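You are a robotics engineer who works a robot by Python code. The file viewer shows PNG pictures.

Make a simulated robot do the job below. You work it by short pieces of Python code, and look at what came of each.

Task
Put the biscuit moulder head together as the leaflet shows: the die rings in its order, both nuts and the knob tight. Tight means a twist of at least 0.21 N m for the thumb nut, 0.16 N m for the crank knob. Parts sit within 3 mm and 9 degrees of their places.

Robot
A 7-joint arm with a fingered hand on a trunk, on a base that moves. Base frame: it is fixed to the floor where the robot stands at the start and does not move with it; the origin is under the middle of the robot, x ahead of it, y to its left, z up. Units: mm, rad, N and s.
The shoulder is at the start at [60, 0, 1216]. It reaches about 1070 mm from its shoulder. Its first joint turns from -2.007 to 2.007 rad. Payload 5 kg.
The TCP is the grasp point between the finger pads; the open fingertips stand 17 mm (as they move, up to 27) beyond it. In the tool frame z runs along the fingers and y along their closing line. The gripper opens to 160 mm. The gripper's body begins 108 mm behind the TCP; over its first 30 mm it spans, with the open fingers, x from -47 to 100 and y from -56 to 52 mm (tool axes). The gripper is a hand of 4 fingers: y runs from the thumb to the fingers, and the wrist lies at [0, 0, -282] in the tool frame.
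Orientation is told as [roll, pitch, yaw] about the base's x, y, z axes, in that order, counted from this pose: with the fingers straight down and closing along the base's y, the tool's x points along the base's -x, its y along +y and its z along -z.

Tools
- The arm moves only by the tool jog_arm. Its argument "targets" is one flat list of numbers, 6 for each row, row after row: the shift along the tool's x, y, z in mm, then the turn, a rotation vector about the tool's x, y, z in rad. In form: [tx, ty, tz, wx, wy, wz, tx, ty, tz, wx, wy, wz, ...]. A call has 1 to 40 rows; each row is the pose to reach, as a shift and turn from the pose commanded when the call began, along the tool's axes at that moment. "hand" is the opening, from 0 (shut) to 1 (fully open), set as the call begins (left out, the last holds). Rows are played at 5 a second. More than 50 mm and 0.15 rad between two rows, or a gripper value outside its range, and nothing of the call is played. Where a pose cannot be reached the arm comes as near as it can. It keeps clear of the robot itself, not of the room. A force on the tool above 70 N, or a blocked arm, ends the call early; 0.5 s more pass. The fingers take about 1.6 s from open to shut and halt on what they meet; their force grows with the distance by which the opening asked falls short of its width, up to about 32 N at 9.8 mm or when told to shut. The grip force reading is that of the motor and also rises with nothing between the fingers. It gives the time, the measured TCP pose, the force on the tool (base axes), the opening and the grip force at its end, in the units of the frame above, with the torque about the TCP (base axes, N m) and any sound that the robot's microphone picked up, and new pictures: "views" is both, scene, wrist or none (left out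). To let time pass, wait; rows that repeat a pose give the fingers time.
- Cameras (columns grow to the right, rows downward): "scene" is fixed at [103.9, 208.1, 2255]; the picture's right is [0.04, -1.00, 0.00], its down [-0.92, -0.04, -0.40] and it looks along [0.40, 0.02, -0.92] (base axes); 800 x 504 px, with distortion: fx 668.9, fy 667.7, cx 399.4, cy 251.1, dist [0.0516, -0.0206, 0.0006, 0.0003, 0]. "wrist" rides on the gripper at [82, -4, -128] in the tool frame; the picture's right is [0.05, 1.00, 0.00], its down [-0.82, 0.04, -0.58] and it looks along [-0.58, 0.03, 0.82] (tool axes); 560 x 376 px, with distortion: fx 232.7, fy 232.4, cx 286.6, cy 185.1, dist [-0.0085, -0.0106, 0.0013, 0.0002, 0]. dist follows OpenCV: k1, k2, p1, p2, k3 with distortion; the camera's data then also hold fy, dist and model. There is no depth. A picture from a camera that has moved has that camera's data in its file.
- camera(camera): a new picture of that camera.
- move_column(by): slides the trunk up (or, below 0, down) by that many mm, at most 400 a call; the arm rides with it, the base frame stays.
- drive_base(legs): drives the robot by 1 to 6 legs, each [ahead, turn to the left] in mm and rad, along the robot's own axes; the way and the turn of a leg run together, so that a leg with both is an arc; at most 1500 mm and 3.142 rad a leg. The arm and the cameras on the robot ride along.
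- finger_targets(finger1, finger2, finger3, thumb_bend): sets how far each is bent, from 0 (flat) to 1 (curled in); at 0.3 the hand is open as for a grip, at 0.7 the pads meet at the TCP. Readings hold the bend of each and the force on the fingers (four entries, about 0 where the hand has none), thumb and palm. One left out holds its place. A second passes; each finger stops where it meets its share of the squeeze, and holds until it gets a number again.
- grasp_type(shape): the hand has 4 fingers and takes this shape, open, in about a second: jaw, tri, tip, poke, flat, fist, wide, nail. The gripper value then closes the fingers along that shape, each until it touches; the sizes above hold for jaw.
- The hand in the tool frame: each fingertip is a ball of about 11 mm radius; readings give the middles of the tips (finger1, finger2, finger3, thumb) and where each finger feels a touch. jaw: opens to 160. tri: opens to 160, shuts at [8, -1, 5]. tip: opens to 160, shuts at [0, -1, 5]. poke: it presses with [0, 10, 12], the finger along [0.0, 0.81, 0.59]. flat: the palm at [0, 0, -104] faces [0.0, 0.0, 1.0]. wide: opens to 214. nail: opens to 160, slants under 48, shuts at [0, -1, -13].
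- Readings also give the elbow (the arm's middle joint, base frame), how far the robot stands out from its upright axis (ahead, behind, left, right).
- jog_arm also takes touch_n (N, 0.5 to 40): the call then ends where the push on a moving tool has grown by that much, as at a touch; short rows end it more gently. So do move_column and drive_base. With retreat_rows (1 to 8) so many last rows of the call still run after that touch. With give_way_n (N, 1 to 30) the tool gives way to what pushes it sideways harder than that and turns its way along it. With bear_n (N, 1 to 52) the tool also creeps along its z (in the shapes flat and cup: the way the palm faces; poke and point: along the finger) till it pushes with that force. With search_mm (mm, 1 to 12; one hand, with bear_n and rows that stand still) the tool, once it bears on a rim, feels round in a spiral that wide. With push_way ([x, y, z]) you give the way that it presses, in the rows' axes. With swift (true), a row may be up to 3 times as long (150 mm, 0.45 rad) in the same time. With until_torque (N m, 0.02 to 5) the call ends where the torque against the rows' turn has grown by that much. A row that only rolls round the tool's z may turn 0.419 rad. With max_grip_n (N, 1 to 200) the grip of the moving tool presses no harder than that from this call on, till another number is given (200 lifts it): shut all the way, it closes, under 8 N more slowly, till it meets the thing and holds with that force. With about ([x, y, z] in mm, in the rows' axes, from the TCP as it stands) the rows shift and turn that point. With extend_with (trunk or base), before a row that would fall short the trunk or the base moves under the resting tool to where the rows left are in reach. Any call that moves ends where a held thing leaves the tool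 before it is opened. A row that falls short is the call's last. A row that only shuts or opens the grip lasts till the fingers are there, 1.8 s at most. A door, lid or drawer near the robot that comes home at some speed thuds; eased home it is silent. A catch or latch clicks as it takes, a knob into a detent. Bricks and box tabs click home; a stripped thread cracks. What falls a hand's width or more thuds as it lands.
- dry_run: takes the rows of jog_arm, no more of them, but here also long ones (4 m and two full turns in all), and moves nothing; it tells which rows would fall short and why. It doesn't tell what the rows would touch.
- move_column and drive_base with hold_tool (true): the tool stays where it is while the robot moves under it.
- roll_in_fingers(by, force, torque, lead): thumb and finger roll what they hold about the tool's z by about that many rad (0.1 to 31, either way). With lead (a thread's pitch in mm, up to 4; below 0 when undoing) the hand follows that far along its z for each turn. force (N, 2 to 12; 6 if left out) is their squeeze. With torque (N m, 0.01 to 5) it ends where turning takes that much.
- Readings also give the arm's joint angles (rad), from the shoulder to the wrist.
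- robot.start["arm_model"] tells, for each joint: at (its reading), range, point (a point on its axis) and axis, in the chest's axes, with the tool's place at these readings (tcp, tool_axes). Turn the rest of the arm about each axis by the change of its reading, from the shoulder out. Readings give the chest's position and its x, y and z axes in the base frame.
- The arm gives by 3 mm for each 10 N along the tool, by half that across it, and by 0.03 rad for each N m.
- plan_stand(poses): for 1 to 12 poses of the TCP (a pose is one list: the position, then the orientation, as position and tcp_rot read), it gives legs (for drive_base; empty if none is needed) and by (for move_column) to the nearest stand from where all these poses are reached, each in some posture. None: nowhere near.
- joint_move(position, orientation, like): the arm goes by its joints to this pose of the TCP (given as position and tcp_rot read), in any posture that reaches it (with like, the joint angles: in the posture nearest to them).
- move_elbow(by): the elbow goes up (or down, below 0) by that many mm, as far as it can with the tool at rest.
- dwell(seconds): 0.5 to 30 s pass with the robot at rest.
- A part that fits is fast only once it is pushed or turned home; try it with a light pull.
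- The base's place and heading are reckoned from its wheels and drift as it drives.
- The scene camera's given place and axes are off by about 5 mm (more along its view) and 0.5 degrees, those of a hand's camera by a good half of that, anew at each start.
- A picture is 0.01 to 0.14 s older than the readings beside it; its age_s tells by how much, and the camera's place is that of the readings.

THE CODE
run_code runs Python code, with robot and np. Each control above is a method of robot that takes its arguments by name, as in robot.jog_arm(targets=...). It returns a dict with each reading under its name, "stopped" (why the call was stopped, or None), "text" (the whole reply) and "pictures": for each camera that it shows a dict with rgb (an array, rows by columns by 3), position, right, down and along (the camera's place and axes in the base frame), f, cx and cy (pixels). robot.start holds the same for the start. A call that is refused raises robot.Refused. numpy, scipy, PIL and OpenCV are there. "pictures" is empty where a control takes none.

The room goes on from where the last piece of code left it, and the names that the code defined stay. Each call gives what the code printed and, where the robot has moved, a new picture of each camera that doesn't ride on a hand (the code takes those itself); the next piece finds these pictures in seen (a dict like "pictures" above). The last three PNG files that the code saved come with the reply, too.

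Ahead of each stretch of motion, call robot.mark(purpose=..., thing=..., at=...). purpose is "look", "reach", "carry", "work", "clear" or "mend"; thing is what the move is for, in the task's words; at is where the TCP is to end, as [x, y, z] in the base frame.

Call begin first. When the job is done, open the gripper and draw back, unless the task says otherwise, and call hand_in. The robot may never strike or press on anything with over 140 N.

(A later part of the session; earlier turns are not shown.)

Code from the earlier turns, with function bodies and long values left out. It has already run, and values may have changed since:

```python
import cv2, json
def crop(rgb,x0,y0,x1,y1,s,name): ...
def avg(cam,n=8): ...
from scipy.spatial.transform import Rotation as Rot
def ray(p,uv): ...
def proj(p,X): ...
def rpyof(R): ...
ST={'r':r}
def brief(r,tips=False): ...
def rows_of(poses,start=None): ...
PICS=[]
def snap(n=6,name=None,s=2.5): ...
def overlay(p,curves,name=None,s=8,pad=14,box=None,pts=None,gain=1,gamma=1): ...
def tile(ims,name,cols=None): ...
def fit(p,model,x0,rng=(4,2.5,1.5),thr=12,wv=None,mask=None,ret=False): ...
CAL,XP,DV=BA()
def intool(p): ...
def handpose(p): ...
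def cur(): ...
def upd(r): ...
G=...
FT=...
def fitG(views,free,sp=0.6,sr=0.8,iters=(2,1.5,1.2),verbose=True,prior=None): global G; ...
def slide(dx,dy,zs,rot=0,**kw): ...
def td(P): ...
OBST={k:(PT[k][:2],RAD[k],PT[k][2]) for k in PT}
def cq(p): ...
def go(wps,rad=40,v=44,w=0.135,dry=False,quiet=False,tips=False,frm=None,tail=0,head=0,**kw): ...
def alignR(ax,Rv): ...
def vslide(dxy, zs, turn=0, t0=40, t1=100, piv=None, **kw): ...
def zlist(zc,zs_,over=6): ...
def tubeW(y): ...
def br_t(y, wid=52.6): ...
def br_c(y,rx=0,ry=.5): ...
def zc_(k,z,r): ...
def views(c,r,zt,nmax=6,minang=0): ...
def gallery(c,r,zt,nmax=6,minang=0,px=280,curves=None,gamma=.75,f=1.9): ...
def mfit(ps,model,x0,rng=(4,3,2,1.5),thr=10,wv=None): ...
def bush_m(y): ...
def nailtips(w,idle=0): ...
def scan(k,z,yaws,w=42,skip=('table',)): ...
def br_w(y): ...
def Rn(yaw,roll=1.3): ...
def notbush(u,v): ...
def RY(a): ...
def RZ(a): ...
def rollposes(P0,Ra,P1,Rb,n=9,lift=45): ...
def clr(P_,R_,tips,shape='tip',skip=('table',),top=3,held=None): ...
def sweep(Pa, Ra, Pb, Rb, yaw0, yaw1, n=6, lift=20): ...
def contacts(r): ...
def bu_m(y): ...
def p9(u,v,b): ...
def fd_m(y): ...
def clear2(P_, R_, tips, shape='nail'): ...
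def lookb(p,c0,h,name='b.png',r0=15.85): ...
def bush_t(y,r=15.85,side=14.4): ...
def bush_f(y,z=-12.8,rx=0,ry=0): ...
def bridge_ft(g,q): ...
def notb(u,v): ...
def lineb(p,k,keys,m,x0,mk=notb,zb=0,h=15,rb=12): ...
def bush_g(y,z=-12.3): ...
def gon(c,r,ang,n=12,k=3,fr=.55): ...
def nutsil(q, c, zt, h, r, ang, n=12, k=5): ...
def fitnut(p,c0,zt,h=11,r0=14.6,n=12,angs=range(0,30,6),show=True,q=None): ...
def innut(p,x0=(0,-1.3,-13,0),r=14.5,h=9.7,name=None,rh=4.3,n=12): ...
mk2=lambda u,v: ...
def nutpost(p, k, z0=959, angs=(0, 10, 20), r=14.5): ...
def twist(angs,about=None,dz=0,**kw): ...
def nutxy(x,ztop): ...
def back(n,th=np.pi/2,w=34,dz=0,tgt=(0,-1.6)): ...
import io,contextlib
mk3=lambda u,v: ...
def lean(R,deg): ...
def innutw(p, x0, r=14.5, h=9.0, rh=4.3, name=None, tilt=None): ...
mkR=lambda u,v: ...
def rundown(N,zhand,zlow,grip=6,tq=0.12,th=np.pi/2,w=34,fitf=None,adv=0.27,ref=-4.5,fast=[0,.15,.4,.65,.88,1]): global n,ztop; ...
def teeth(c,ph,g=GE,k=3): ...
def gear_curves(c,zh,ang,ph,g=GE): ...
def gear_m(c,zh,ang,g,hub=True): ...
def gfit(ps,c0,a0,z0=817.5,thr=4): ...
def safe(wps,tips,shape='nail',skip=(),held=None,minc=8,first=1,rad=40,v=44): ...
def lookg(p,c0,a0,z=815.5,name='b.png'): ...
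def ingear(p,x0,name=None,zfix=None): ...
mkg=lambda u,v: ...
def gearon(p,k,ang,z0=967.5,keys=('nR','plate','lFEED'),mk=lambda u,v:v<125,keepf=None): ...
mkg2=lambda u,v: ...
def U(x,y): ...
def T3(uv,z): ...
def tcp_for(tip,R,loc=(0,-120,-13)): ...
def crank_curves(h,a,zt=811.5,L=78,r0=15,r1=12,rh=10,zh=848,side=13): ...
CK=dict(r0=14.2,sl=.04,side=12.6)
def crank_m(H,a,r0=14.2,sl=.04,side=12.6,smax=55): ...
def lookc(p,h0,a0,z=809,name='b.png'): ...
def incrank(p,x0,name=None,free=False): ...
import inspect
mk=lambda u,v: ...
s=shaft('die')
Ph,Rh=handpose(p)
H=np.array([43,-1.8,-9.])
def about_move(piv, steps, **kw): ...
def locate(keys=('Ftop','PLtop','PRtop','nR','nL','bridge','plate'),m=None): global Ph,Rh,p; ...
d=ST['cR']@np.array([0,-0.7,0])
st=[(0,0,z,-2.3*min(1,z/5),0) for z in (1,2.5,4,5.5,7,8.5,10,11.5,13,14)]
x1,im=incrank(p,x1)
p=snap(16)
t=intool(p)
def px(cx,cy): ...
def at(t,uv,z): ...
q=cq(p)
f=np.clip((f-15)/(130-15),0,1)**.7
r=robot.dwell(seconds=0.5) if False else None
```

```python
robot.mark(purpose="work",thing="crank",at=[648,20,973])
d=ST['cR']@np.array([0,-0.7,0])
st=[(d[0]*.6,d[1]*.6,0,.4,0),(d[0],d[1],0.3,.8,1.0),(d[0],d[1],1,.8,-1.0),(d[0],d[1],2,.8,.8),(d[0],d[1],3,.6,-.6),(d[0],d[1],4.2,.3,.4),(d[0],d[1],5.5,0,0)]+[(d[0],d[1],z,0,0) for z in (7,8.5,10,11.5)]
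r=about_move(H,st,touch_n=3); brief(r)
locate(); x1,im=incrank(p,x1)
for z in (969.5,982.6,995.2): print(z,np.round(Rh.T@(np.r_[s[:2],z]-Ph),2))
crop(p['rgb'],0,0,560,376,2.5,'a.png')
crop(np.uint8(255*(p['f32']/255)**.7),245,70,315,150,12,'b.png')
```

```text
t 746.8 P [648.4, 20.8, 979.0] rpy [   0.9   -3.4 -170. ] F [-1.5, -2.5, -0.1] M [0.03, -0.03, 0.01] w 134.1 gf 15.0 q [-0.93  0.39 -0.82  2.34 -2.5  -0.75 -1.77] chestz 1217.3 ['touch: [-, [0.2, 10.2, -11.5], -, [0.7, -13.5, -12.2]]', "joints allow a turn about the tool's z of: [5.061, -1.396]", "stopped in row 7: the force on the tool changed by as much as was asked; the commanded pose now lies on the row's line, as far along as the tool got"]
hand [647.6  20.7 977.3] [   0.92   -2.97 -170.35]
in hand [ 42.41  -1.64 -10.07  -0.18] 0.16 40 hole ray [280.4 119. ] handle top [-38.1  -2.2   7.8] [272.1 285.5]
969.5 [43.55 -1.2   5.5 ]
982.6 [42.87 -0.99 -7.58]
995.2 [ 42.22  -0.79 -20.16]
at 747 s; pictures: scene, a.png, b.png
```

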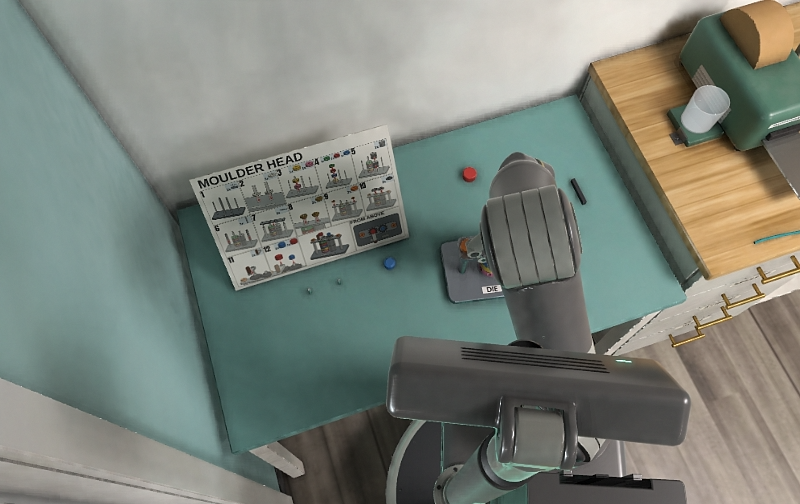

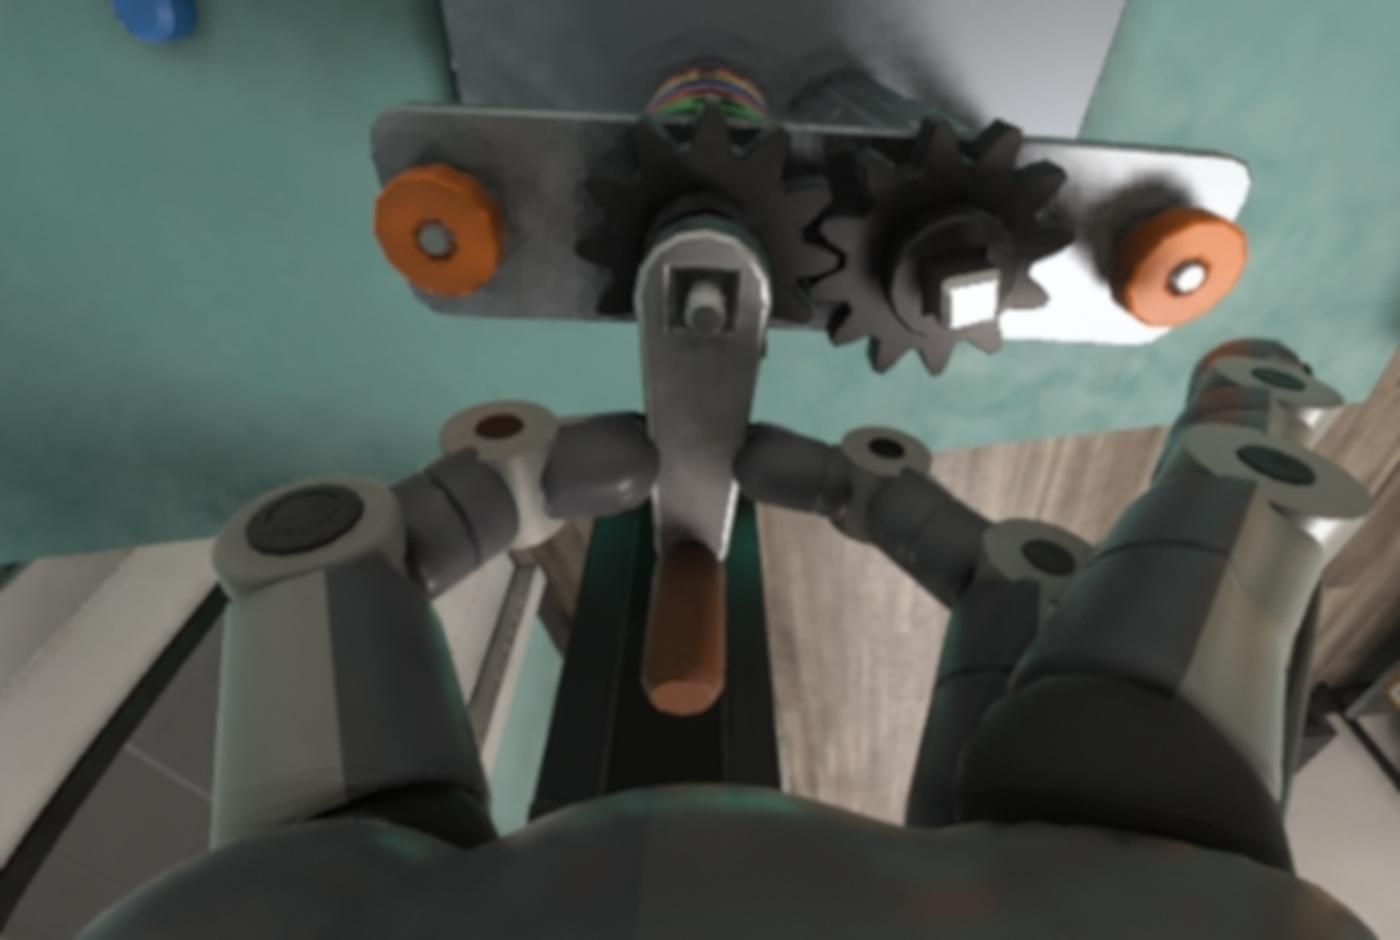

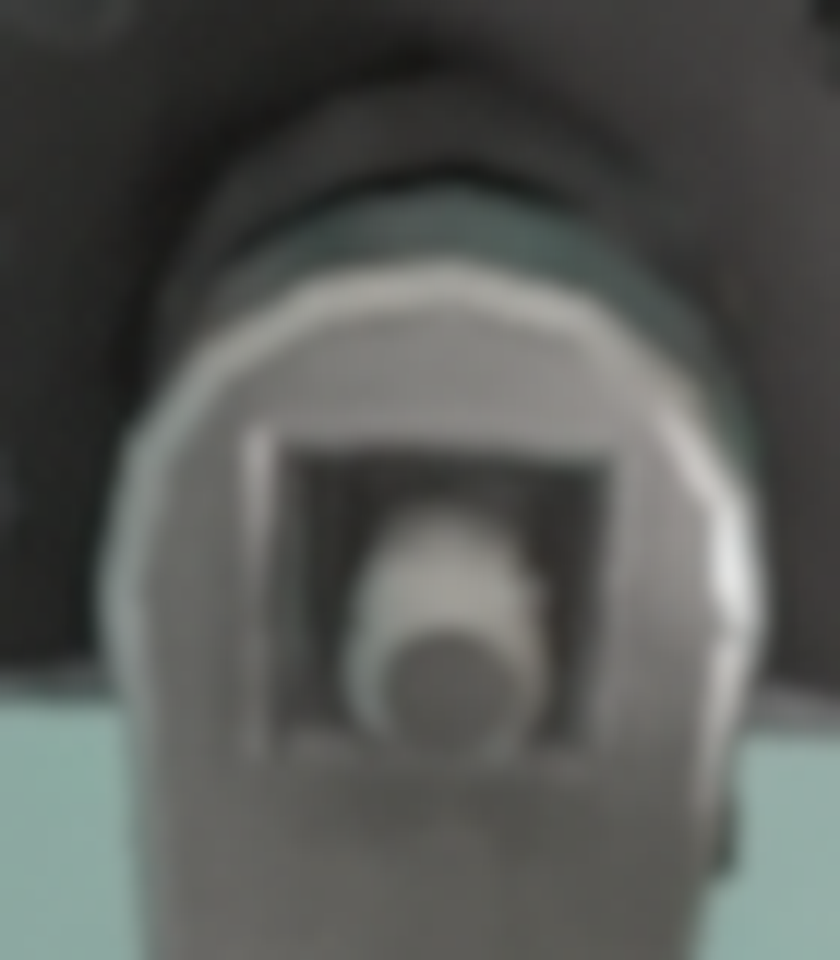

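```python
d=np.array([-0.3,-0.6])
st=[(d[0],d[1],0.5,-.3,0),(d[0],d[1],1.7,-.7,0),(d[0],d[1],3,-1.1,0),(d[0],d[1],4.3,-1.5,0),(d[0],d[1],5.5,-1.8,0),(d[0],d[1],6.5,-2,0),(d[0],d[1],7.5,-2,0)]
r=about_move(H,st,touch_n=4); brief(r)
locate(); x1,im=incrank(p,x1)
for z in (969.5,982.6,995.2): print(z,np.round(Rh.T@(np.r_[s[:2],z]-Ph),2))
crop(p['rgb'],0,0,560,376,2.5,'a.png')
crop(np.uint8(255*(p['f32']/255)**.7),245,70,315,150,12,'b.png')
```

```text
t 748.5 P [648.1, 20.1, 969.5] rpy [   0.9   -1.4 -169.8] F [-0.6, -0.7, 1.1] M [0.01, -0.05, -0.05] w 134.1 gf 14.5 q [-0.92  0.38 -0.8   2.37 -2.49 -0.67 -1.83] chestz 1217.4 ['touch: [-, [0.4, 10.2, -12.1], -, [0.0, -14.4, -12.0]]', "joints allow a turn about the tool's z of: [5.236, -1.396]"]
hand [647.3  20.2 969.1] [   0.89   -1.39 -169.97]
in hand [ 42.07  -1.89 -12.11  -0.51] 0.41 41 hole ray [279.8 121. ] handle top [-36.8  -2.1   7.8] [272.3 284.2]
969.5 [43.54 -1.27 -1.49]
982.6 [ 43.22  -1.07 -14.59]
995.2 [ 42.91  -0.87 -27.18]
at 749 s; pictures: scene, a.png, b.png
```

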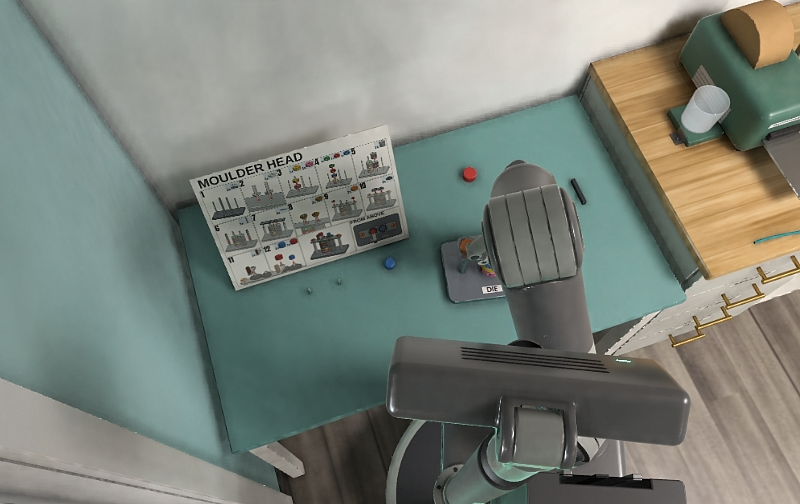

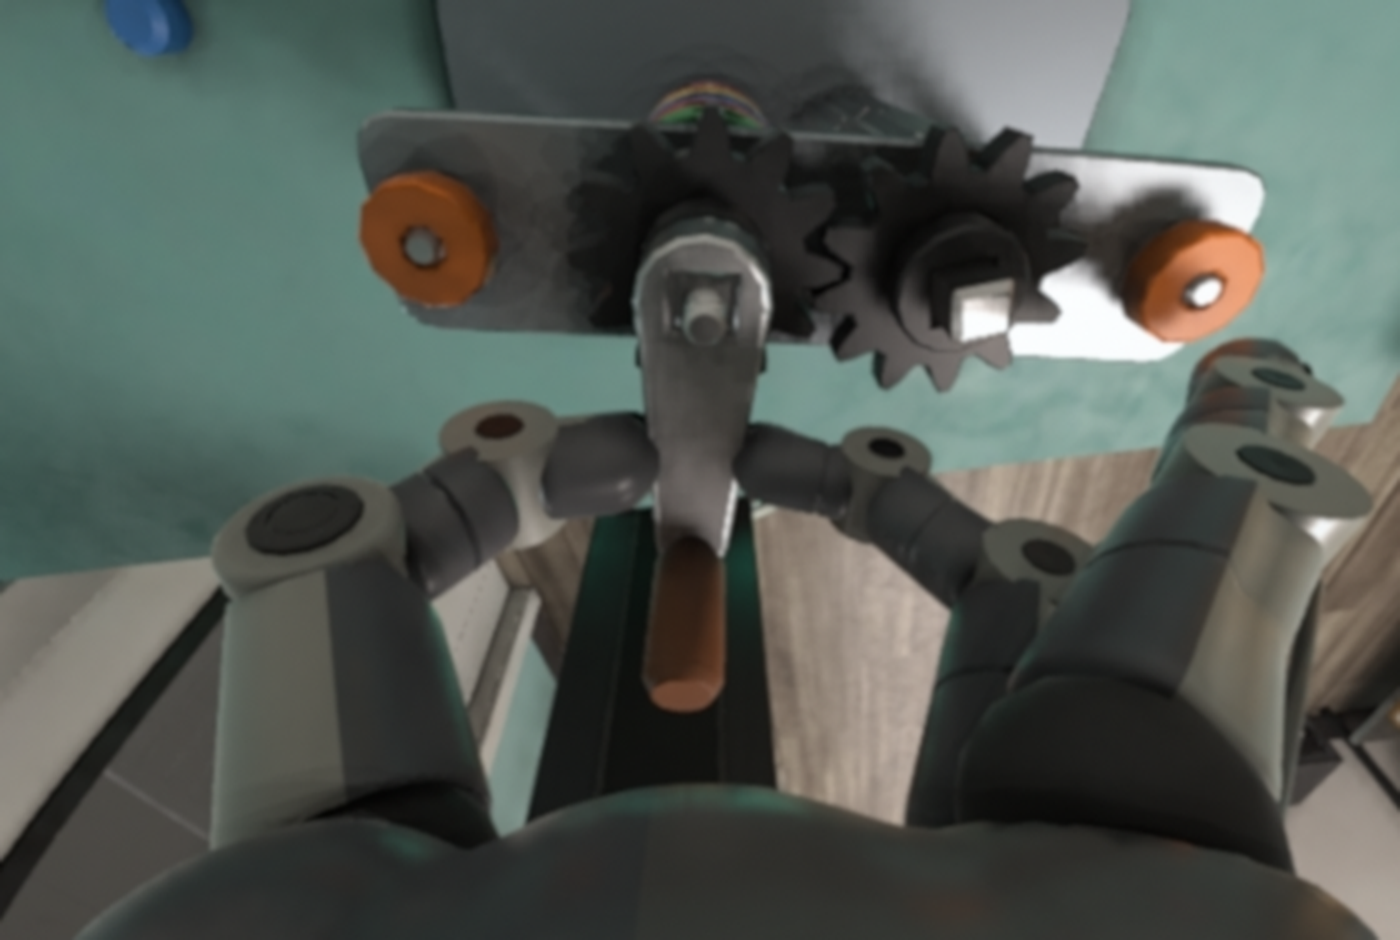

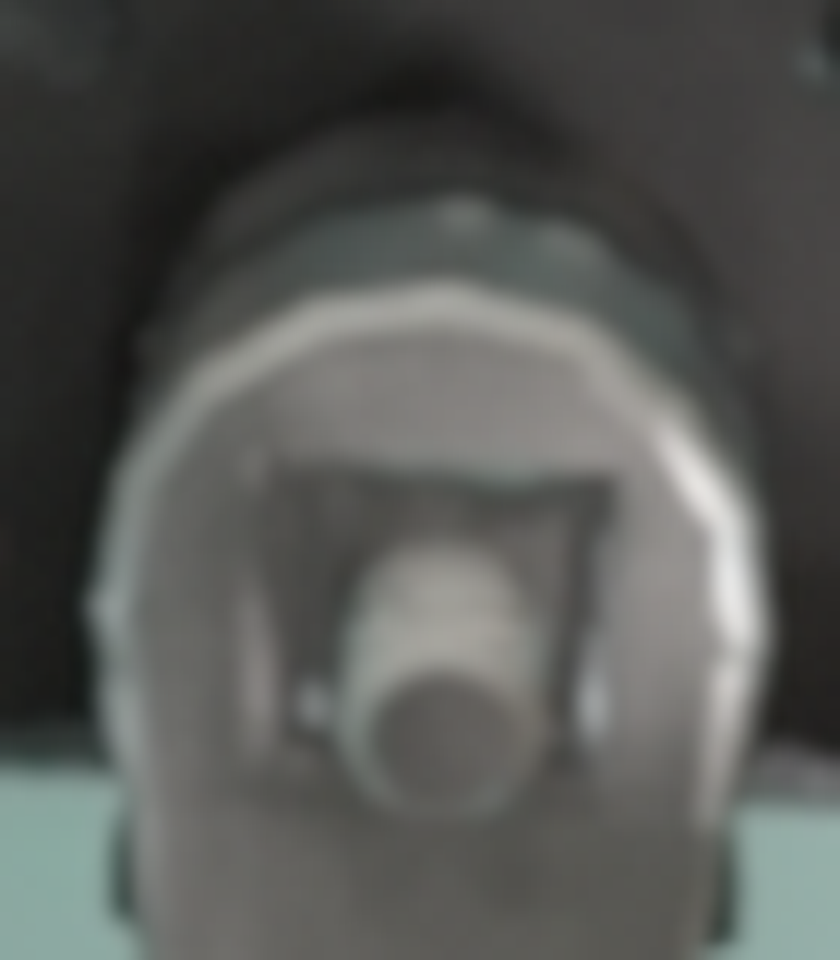

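```python
robot.mark(purpose="clear",thing="crank",at=[648,20,1010])
r=vslide((0,0),[-1,-2,-2.5,-2.5,-2.5,-4,-12,-26,-40],hand=43/160); brief(r,True)
locate(keys=('Ftop','PLtop','PRtop','nR','nL','bridge','plate','stud'),m=lambda u,v:(v<140))
q=cq(p)
crop(p['rgb'],0,0,560,376,2.5,'a.png')
xs,res,nn=fit(q,lambda y:crank_m([s[0],s[1],y[0]],y[1],**CK,smax=50),[982,190],rng=(4,3,2,1.5,1.2),thr=6); print(xs,res,nn)
overlay(q,[crank_m([s[0],s[1],xs[0]],xs[1],**CK)[0]],'b.png',6,pad=30,gamma=.7)
```

```text
t 750.8 P [648.5, 20.1, 1007.3] rpy [   0.9   -1.4 -169.8] F [-0.3, 0.2, 0.0] M [-0.02, 0.01, 0.04] w 42.0 gf 0.1 q [-1.02  0.28 -0.9   2.35 -2.61 -0.77 -1.68] chestz 1217.3 ["joints allow a turn about the tool's z of: [5.061, -1.396]"]
   tips [[29.7, 122.2, -12.6], [-0.4, 32.3, -12.4], [-30.0, 121.9, -11.5], [-0.4, -34.7, -14.2]] ff [0.1, 0.0, 0.1, 0.1, 0.1, 0.1] bend [0.03, 0.64, 0.03, 0.5]
hand [ 647.8   20.4 1007.7] [   0.99   -1.35 -170.01]
[984.21 185.69] 0.384609674674864 39
at 751 s; pictures: scene, a.png, b.png
```

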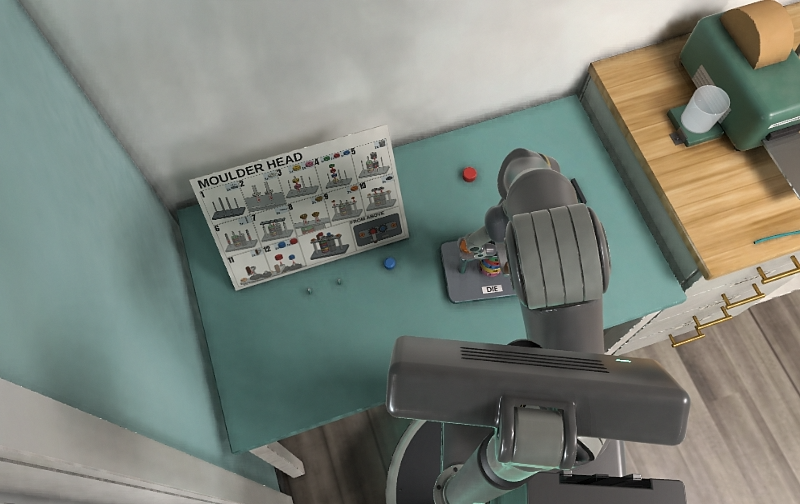

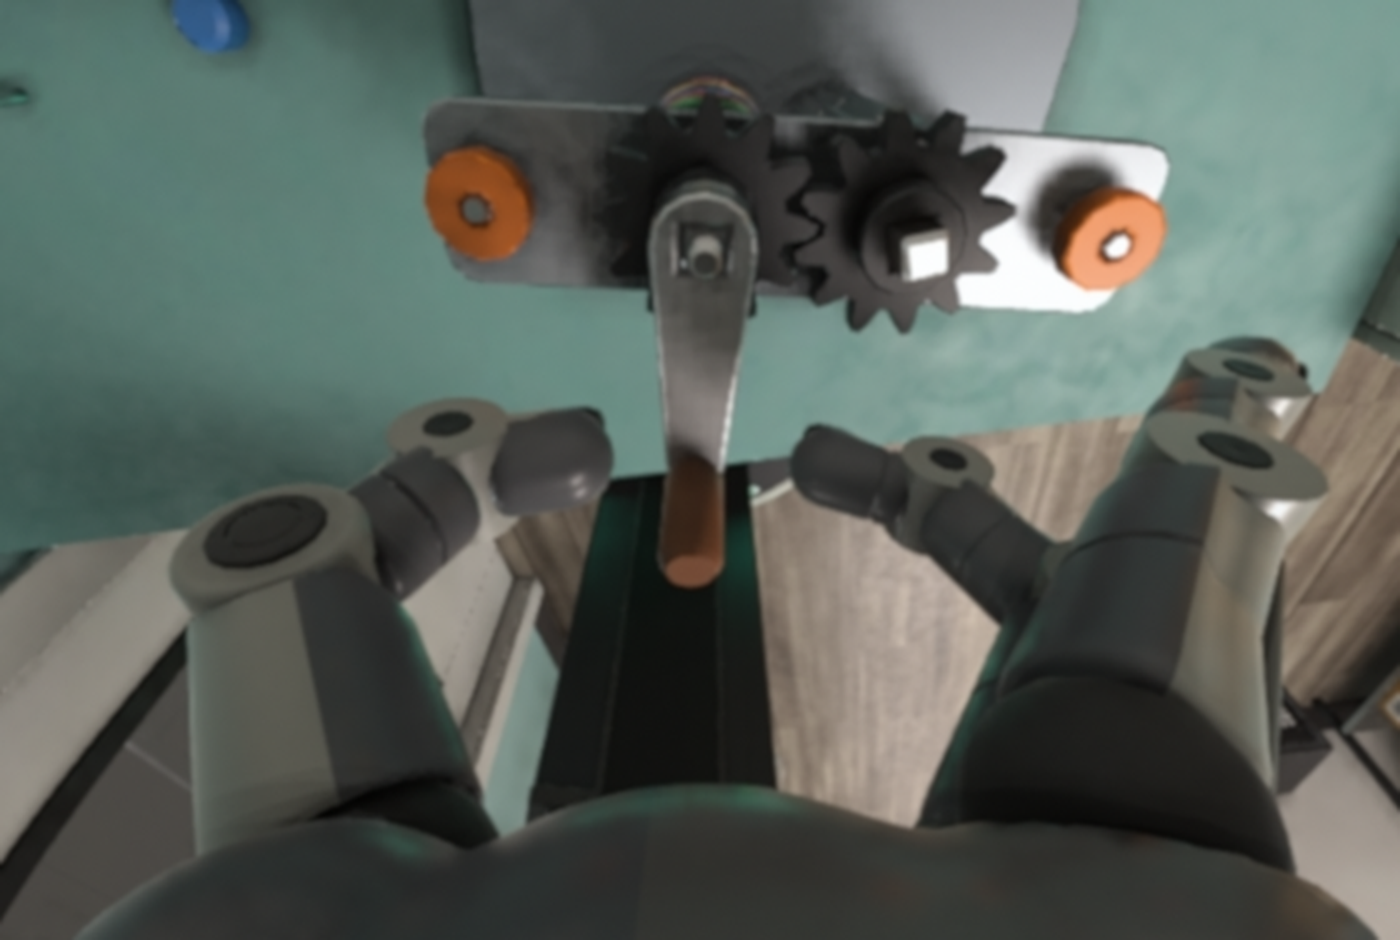

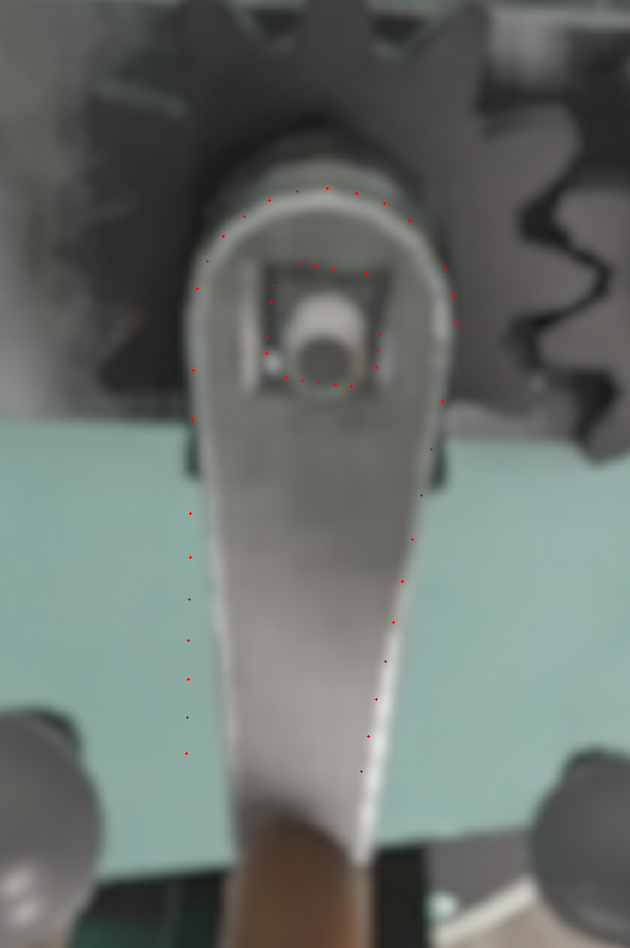

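```python
pcr=p
u190=np.array([np.cos(np.radians(190.1)),np.sin(np.radians(190.1))])
OBST['handle']=(s[:2]+80*u190,10,1024)
for i,dd in enumerate((0,15,30,45,60,75)): OBST['ck%d'%i]=(s[:2]+dd*u190,14-dd*.05,985.5)
K=np.array([935.3,78.3]); print(td(np.array([[*K,800]])))
for yaw in (-45,-20,0,20,30,45,60):
    print(yaw,clr([*K,801],Rn(yaw),nailtips(43,0),'nail',skip=('table','knob'),top=2),clr([*K,801],Rn(yaw),nailtips(32,2),'nail',skip=('knob',),top=2))
for yaw in (60,55,45,30,0,-30,-45,-55,-65):
    print(yaw,clr([*s[:2],988],Rn(yaw),nailtips(43,0),'nail',skip=('table','die','ck0','ck1','hubD'),top=3),clr([*s[:2],988],Rn(yaw),nailtips(32,2),'nail',skip=('die','ck0','ck1','hubD'),top=3))
```

```text
[[-262.96  463.07]]
-45 [('back', 12.3, 18), ('leaf', 100.3, 4)] [('table', -11.9, 6), ('back', 37.3, 20)]
-20 [('back', 33.8, 18), ('leaf', 123.9, 4)] [('table', -11.9, 6), ('back', 51.5, 20)]
0 [('back', 65.3, 18), ('leaf', 104.2, 8)] [('table', -11.9, 6), ('back', 74.0, 22)]
20 [('leaf', 82.0, 8), ('back', 84.0, 3)] [('table', -11.9, 6), ('back', 84.0, 3)]
30 [('leaf', 77.6, 6), ('back', 82.9, 3)] [('table', -11.9, 6), ('back', 82.9, 3)]
45 [('plate', 68.7, 6), ('back', 81.3, 3)] [('table', -11.9, 6), ('back', 81.3, 3)]
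60 [('plate', 50.1, 6), ('leaf', 77.4, 18)] [('table', -11.9, 6), ('plate', 70.8, 8)]
60 [('ck2', 6.2, 12), ('ck3', 12.2, 12), ('ck4', 21.8, 13)] [('ck2', 5.6, 12), ('ck3', 13.1, 12), ('handle', 16.9, 9)]
55 [('ck2', 7.5, 12), ('ck3', 14.2, 12), ('feed', 24.3, 24)] [('ck2', 6.6, 12), ('ck3', 14.8, 12), ('handle', 23.7, 9)]
45 [('ck2', 10.6, 12), ('feed', 17.9, 25), ('ck3', 18.6, 12)] [('ck2', 9.1, 12), ('ck3', 18.3, 12), ('feed', 18.5, 25)]
30 [('feed', 9.2, 25), ('ck2', 15.8, 12), ('hubF', 18.6, 25)] [('feed', 9.9, 26), ('ck2', 13.4, 12), ('hubF', 19.4, 25)]
0 [('feed', 6.0, 25), ('hubF', 18.0, 25), ('ck2', 20.6, 24)] [('feed', 6.9, 26), ('ck2', 17.6, 24), ('hubF', 18.3, 25)]
-30 [('ck2', 9.5, 24), ('ck3', 15.9, 24), ('feed', 21.4, 25)] [('ck2', 8.0, 24), ('ck3', 15.7, 24), ('feed', 21.6, 25)]
-45 [('ck2', 5.2, 24), ('ck3', 9.2, 24), ('ck4', 17.2, 25)] [('ck2', 4.6, 24), ('ck3', 10.1, 24), ('ck4', 18.0, 25)]
-55 [('ck2', 3.8, 24), ('ck3', 5.9, 24), ('ck4', 11.4, 25)] [('ck2', 3.9, 24), ('ck3', 7.0, 25), ('ck4', 12.0, 26)]
-65 [('handle', 1.0, 27), ('ck2', 3.7, 24), ('ck3', 4.1, 24)] [('handle', 2.8, 27), ('ck2', 3.9, 24), ('ck3', 5.5, 24)]
at 751 s; pictures: none, as the robot has not moved
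```

```python
robot.mark(purpose="reach",thing="crank knob",at=[935,78,803])
wps=[([652,21,1055],Rn(188,1.0)),([790,50,1050],Rn(125,1.0)),([920,76,930],Rn(55,1.0)),([*K,848],Rn(45,1.0))]
safe(wps,nailtips(44,0),skip=('table','knob'),rad=45)
r=go(wps,rad=45,hand=44/160,tail=1,tips=True)
p=snap(8,'a.png',2.5)
S=avg('scene'); crop(S['rgb'],420,200,600,320,8,'b.png')
```

```text
22 [('die', (18.8, 12, 6)), ('ck0', (23.8, 13, 6)), ('gearD', (28.5, 13, 6)), ('hubD', (31.9, 13, 6)), ('ck1', (35.1, 12, 6))]
t 755.7 P [935.5, 79.4, 854.0] rpy [ 0.9 -1.  45. ] F [-0.4, 0.1, 0.9] M [0.0, -0.04, -0.01] w 43.1 gf 0.1 q [-0.66  1.21 -0.83  1.36 -1.83 -1.17  0.73] chestz 1217.5 ["joints allow a turn about the tool's z of: [2.269, -4.189]"]
   tips [[29.7, 122.2, -12.6], [0.8, 32.3, -12.1], [-30.0, 121.9, -11.5], [-0.4, -34.7, -14.2]] ff [0.1, 0.0, 0.1, 0.0, 0.1, 0.0] bend [0.03, 0.63, 0.03, 0.5]
0.7177151241436823
at 756 s; pictures: scene, a.png, b.png
```

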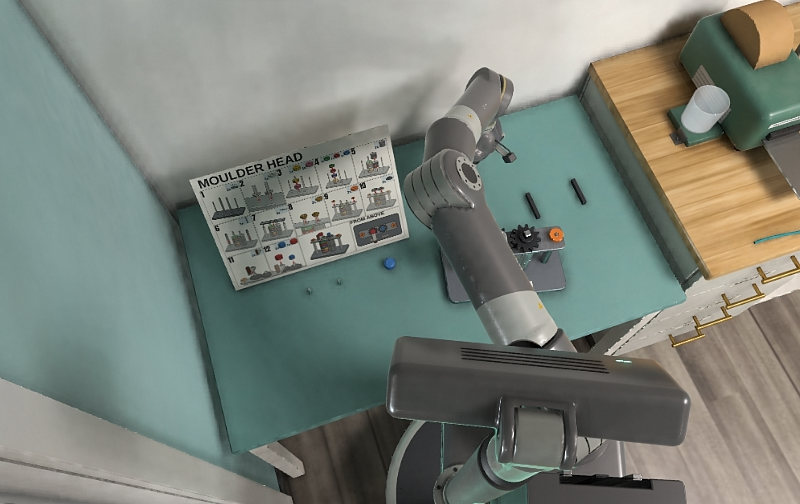

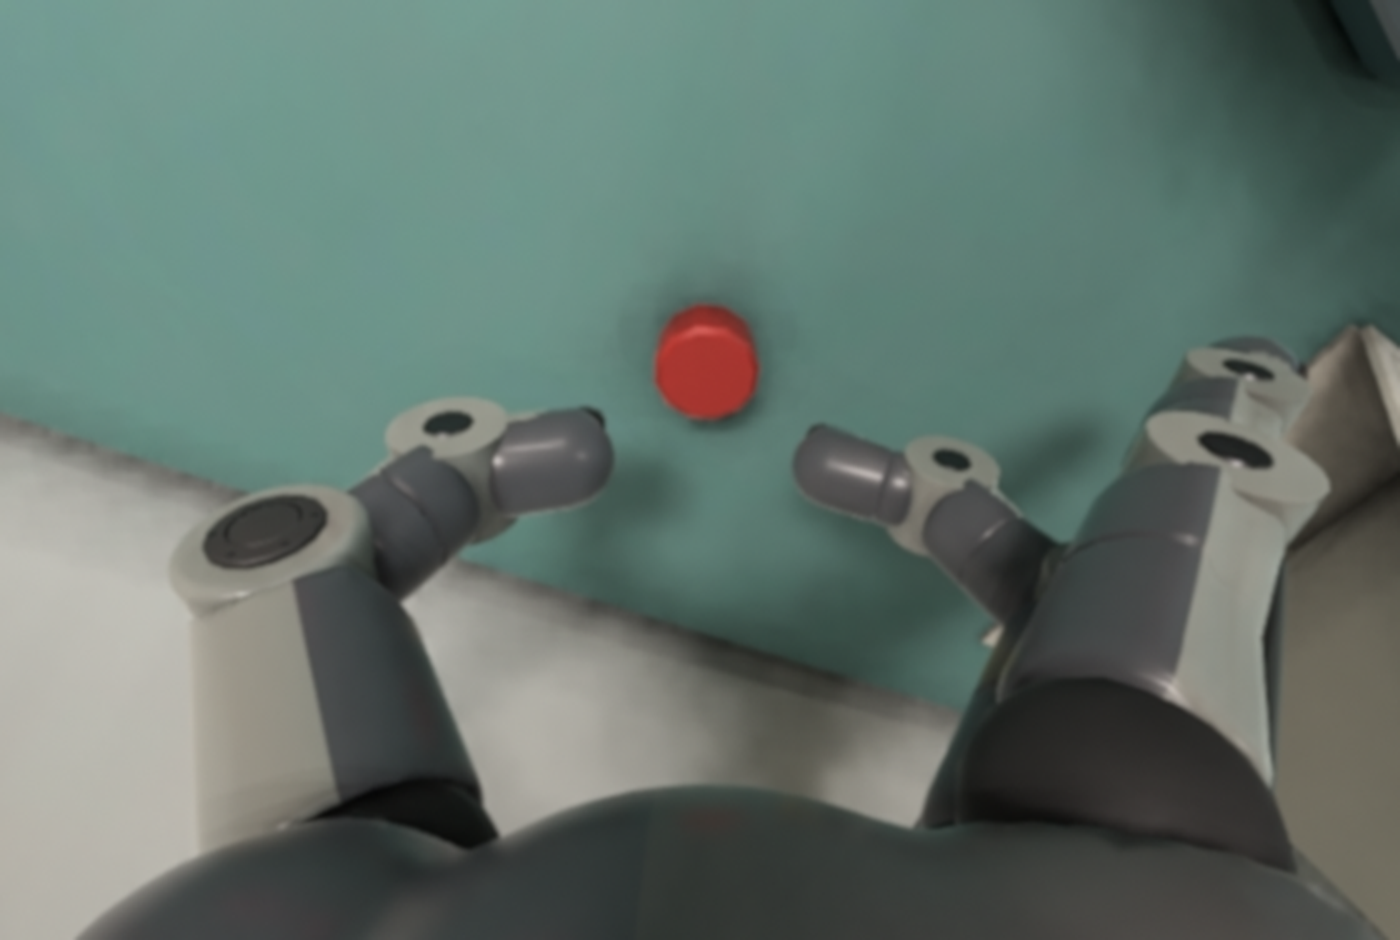

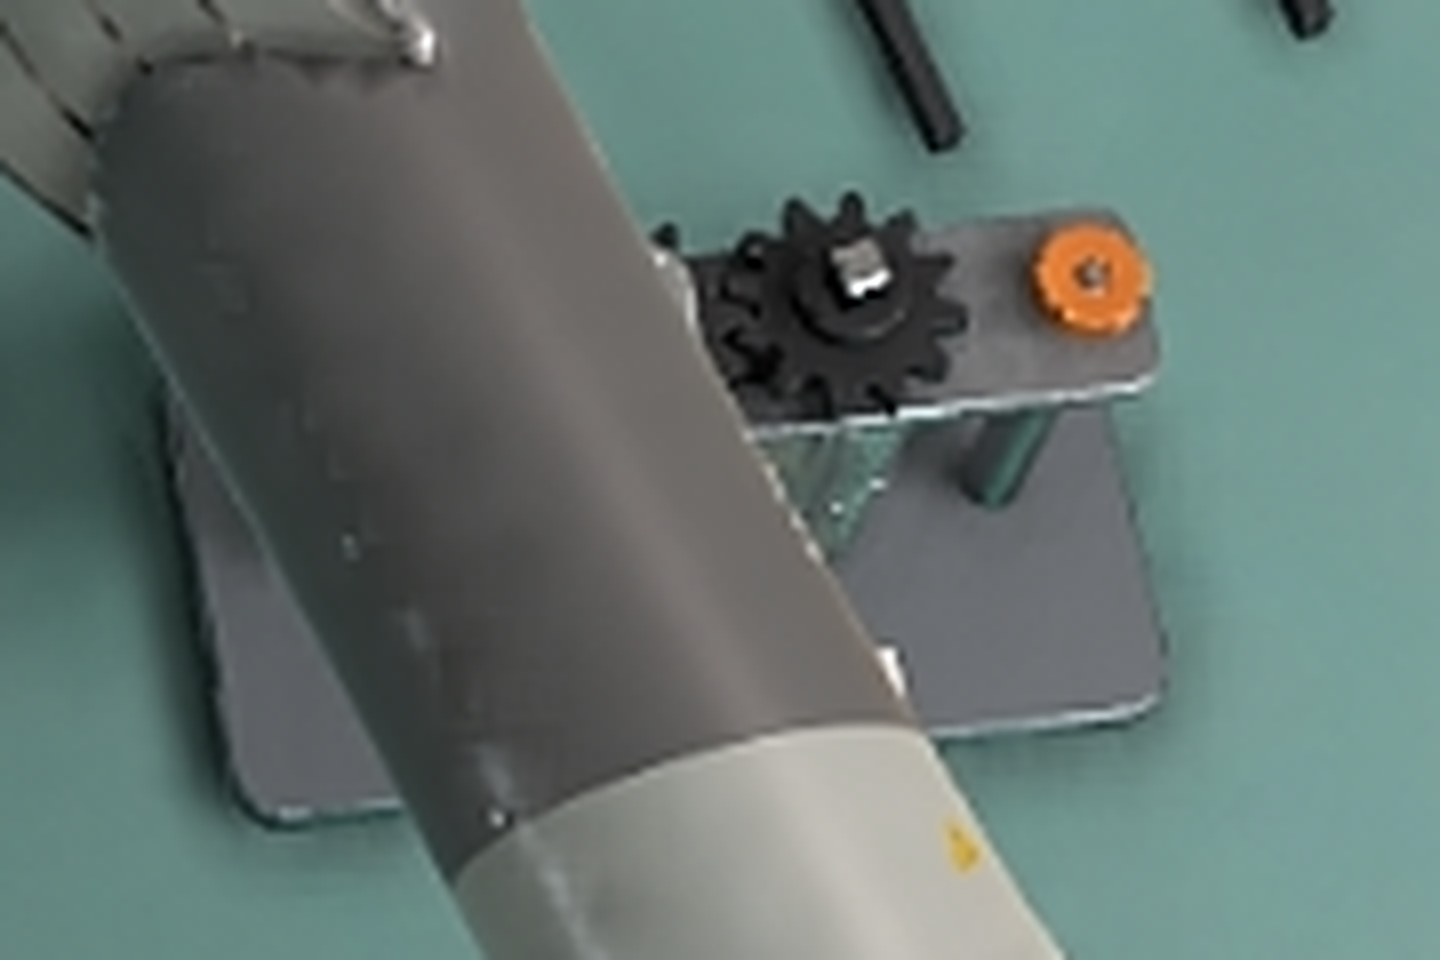

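```python
print([l for l in r['text'].split('\n') if 'elbow' in l])
xk,im=fitnut(p,K,816.5,h=19,r0=16)
Ph,Rh=handpose(p); print(np.round(Ph,1),np.round(np.degrees(rpyof(Rh)),1)); print('in tool',Rh.T@(np.r_[xk[:2],808]-Ph))
tile([im],'a.png',1)
crop(p['rgb'],250,110,315,180,14,'b.png')
```

```text
['elbow: [605.4, 164.1, 1332.2]']
[(np.float64(0.05), [935.3, 79.7, 16.0, 11.5, 17.4], 50), (np.float64(0.08), [935.3, 79.6, 16.1, 12.7, 17.1], 55), (np.float64(0.09), [935.2, 79.6, 16.1, 15.2, 16.9], 52)]
[936.1  79.4 854.3] [ 0.7 -1.  44.9]
in tool [ 1.21  0.21 46.24]
at 756 s; pictures: a.png, b.png
```

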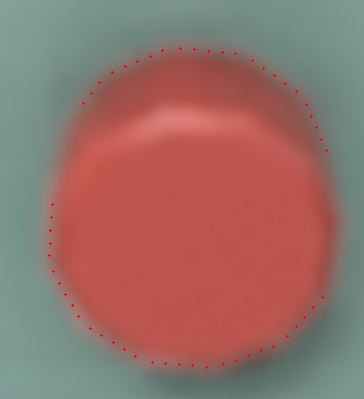

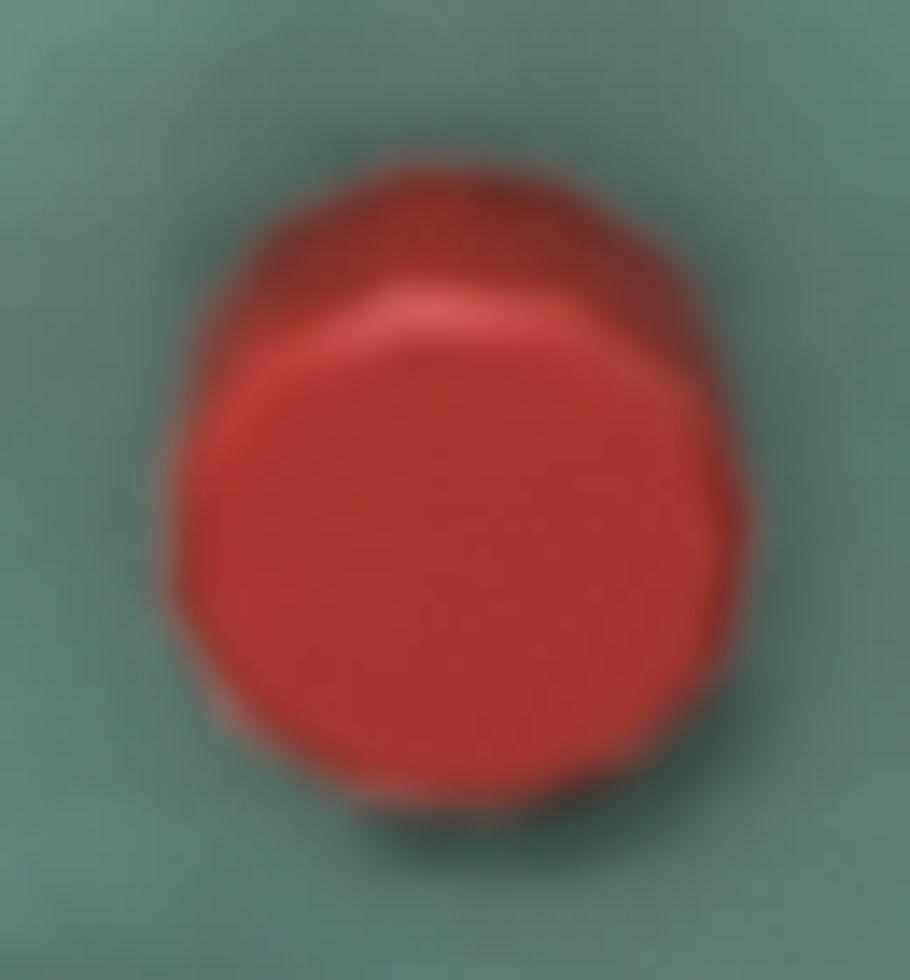

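```python
r=vslide((-1.9,1.5),[5,16,28,38,45,50,53,54.5],turn=-3.4,t0=0,t1=38,touch_n=3); brief(r,True)
p=snap(6,'b.png',2.5)
xk,im=fitnut(p,xk[:2],816.5,h=17.4,r0=16); Ph,Rh=handpose(p); print(np.round(Ph,1),np.round(np.degrees(rpyof(Rh)),1)); print('in tool',Rh.T@(np.r_[xk[:2],812]-Ph))
tile([im],'a.png',1)
```

```text
t 758.5 P [934.7, 80.6, 800.3] rpy [ 0.8 -0.7 41.7] F [0.1, 0.9, -0.2] M [0.01, 0.0, -0.01] w 43.1 gf 0.1 q [-0.64  1.3  -0.8   1.32 -1.81 -1.12  0.76] chestz 1217.5 ["joints allow a turn about the tool's z of: [2.269, -4.189]"]
   tips [[29.7, 122.2, -12.6], [0.8, 32.3, -12.1], [-30.0, 121.9, -11.5], [-0.4, -34.7, -14.2]] ff [0.1, 0.0, 0.1, 0.0, 0.0, 0.0] bend [0.03, 0.63, 0.03, 0.5]
[(np.float64(0.09), [933.4, 78.1, 15.8, 11.4, 17.2], 55), (np.float64(0.09), [933.4, 78.1, 15.8, 11.7, 17.1], 54), (np.float64(0.1), [933.6, 78.2, 15.7, 10.1, 17.7], 50)]
[935.3  79.8 800. ] [ 0.8 -0.6 41.7]
in tool [  2.43   0.11 -12.04]
at 758 s; pictures: scene, b.png, a.png
```

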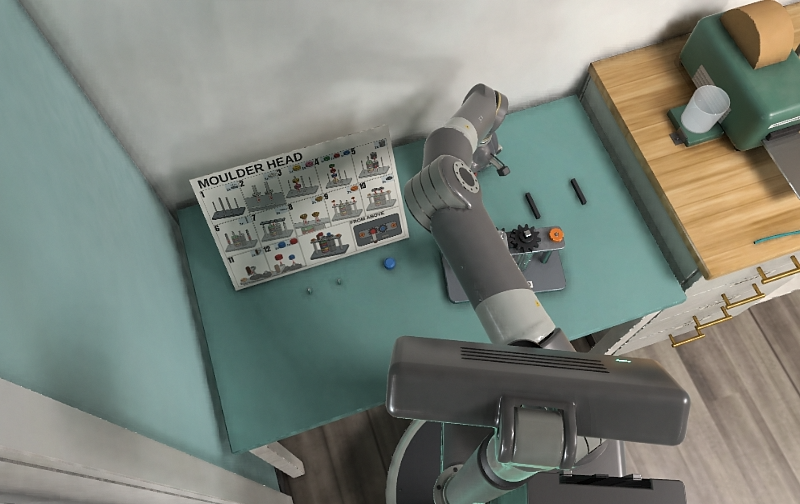

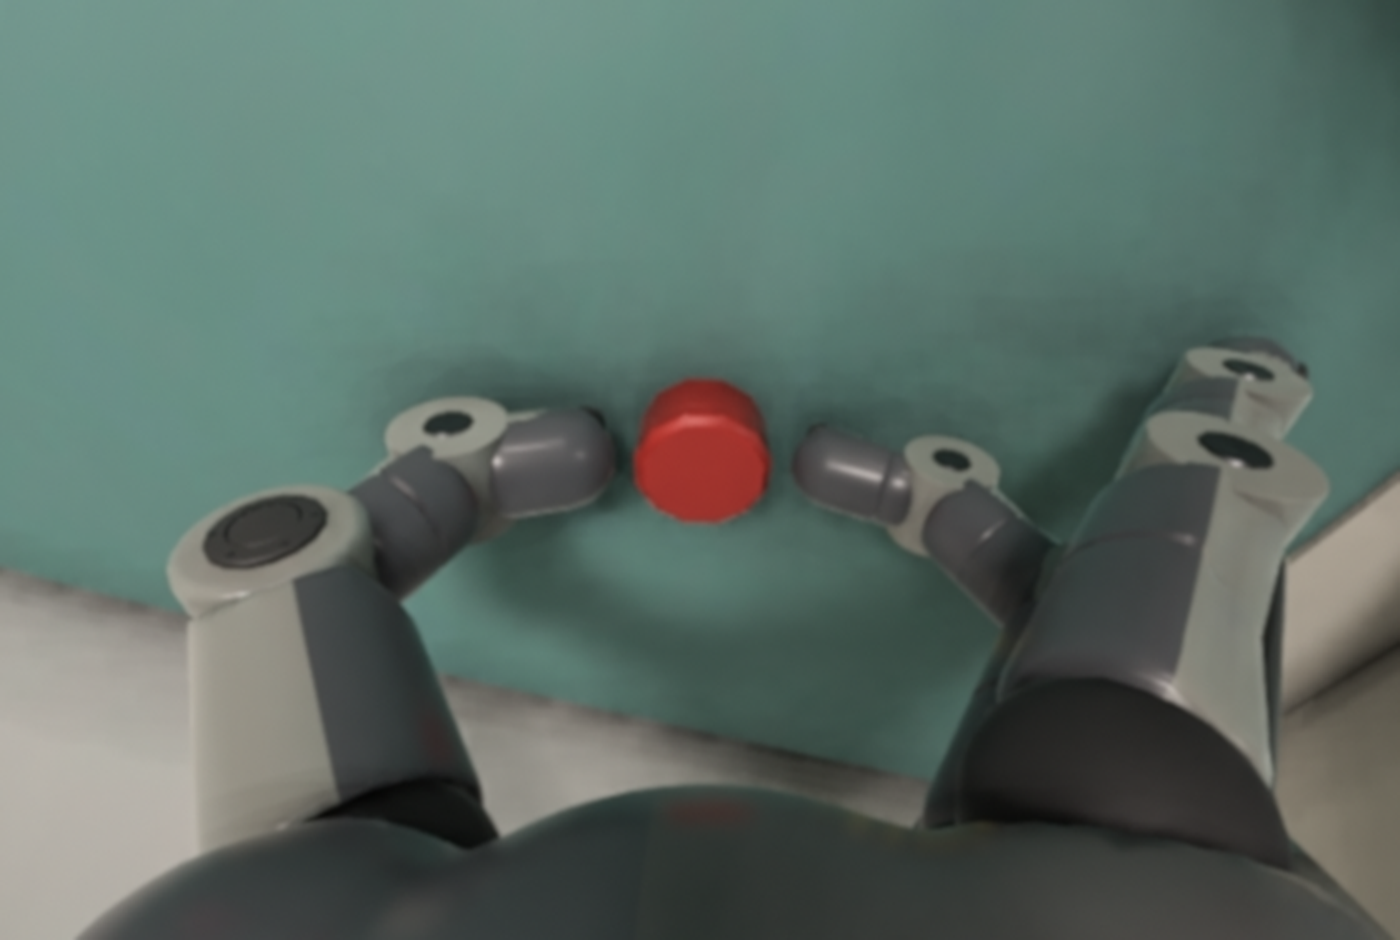

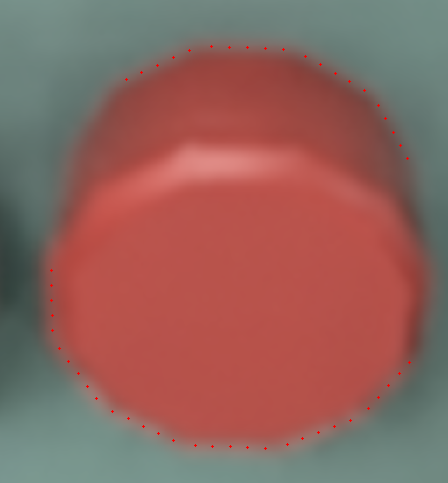

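```python
def inknob(p,x0=(0,-1.3,-15,0),r=16,h=17.3,name=None,n=12):
    t=intool(p)
    X0,T0=gon([0,0,0],r,x0[3],n,5,.7); N=np.c_[T0[:,1],-T0[:,0]]; near=N[:,0]>0; keep=np.abs(N[:,0])>.45
    def m(y):
        X,T=gon([y[0],y[1],y[2]],r,y[3],n,5,.7); X[near,2]+=y[4]
        return X[keep],T[keep]
    x,res,k=fit(t,m,[*x0[:4],h],rng=(4,2.5,1.5,1.2),thr=8,wv=np.array([1,0,-1.])); print('in hand',np.round(x,2),round(res,2),k,'ray',np.round(proj(t,x[:3]),1))
    return x,overlay(t,[m(x)[0]],name,9,pad=14,gamma=.7)
xi,im0=inknob(p,(1.3,0,-15,0))
r=slide(1.0,1.0,[0.5]*6,hand=0,max_grip_n=9); brief(r,True); contacts(r)
p=snap(4); x1,im1=inknob(p,(0,-1.3,-15,0))
robot.mark(purpose="carry",thing="crank knob",at=[690,29,992])
if r['finger_force']>6 and r['gripper_width']>26:
    r=vslide((0,0),[-3,-10,-18,-22]); brief(r,True); contacts(r)
    p=snap(4); x1,im2=inknob(p,x1[:4]); tile([im0,im1,im2],'a.png',3)
OBST.pop('knob')
```

```text
in hand [  1.3   0.  -15.    0.   17.3] nan 0 ray [280.2 188.4]
t 760.2 P [933.2, 82.2, 801.8] rpy [ 1.5 -1.  41.7] F [-1.5, 2.6, 5.1] M [0.38, 0.41, -0.03] w 29.3 gf 9.0 q [-0.64  1.29 -0.79  1.32 -1.8  -1.12  0.75] chestz 1217.6 ['mean force: [-0.53, 0.5, 1.16]', 'touch: [[29.6, 111.8, 3.3], [0.3, 17.0, -12.9], [-30.8, 110.1, 5.7], [-0.6, -16.6, -14.9]]', "joints allow a turn about the tool's z of: [2.269, -4.189]"]
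   tips [[30.0, 113.3, -5.7], [0.2, 23.3, -12.3], [-30.1, 111.5, -4.0], [0.1, -27.4, -14.6]] ff [2.9, 6.7, 1.9, 0.0, 6.7, 0.1] bend [0.12, 0.69, 0.14, 0.52]
  finger 0 offset [ 1.26 -0.57 -9.03] down deg 81 at [836.75 146.1  800.87]
  finger 1 offset [ 4.12 -4.79  0.43] down deg -4 at [921.72  94.29 815.13]
  finger 2 offset [ 1.42 -0.28 -9.72] down deg 82 at [883.   185.05 799.52]
  finger 3 offset [-6.66  8.52  0.59] down deg -3 at [944.74  69.74 816.27]
in hand [  0.   -1.3 -15.    0.   17.3] nan 0 ray [278.  190.1]
t 761.5 P [934.7, 79.8, 820.9] rpy [ 0.8 -1.  41.7] F [0.5, 0.1, -0.6] M [0.02, -0.02, -0.01] w 29.3 gf 9.1 q [-0.66  1.26 -0.81  1.35 -1.81 -1.13  0.76] chestz 1217.5 ['touch: [-, [0.0, 15.5, -13.2], -, [-0.2, -17.2, -15.2]]', "joints allow a turn about the tool's z of: [2.269, -4.189]"]
   tips [[29.6, 97.0, 2.5], [0.2, 23.3, -12.3], [-29.2, 94.8, 5.1], [0.1, -27.4, -14.6]] ff [0.0, 6.8, 0.0, 0.0, 6.7, 0.0] bend [0.25, 0.69, 0.27, 0.52]
  finger 1 offset [ 5.34 -5.71  0.79] down deg -6 at [924.33  91.07 834.31]
  finger 3 offset [-6.57  7.8   0.75] down deg -4 at [946.23  66.76 835.86]
in hand [  0.   -1.3 -15.    0.   17.3] nan 0 ray [278.  190.1]
at 761 s; pictures: scene
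```

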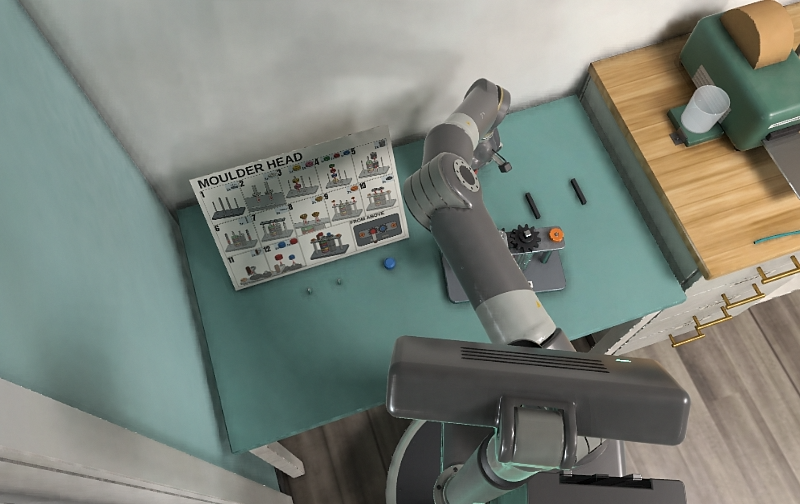

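```python
crop(PICS[-1]['rgb'],200,130,360,230,8,'a.png')
crop(PICS[-2]['rgb'],200,130,360,230,8,'b.png')
```

```text
at 761 s; pictures: a.png, b.png
```

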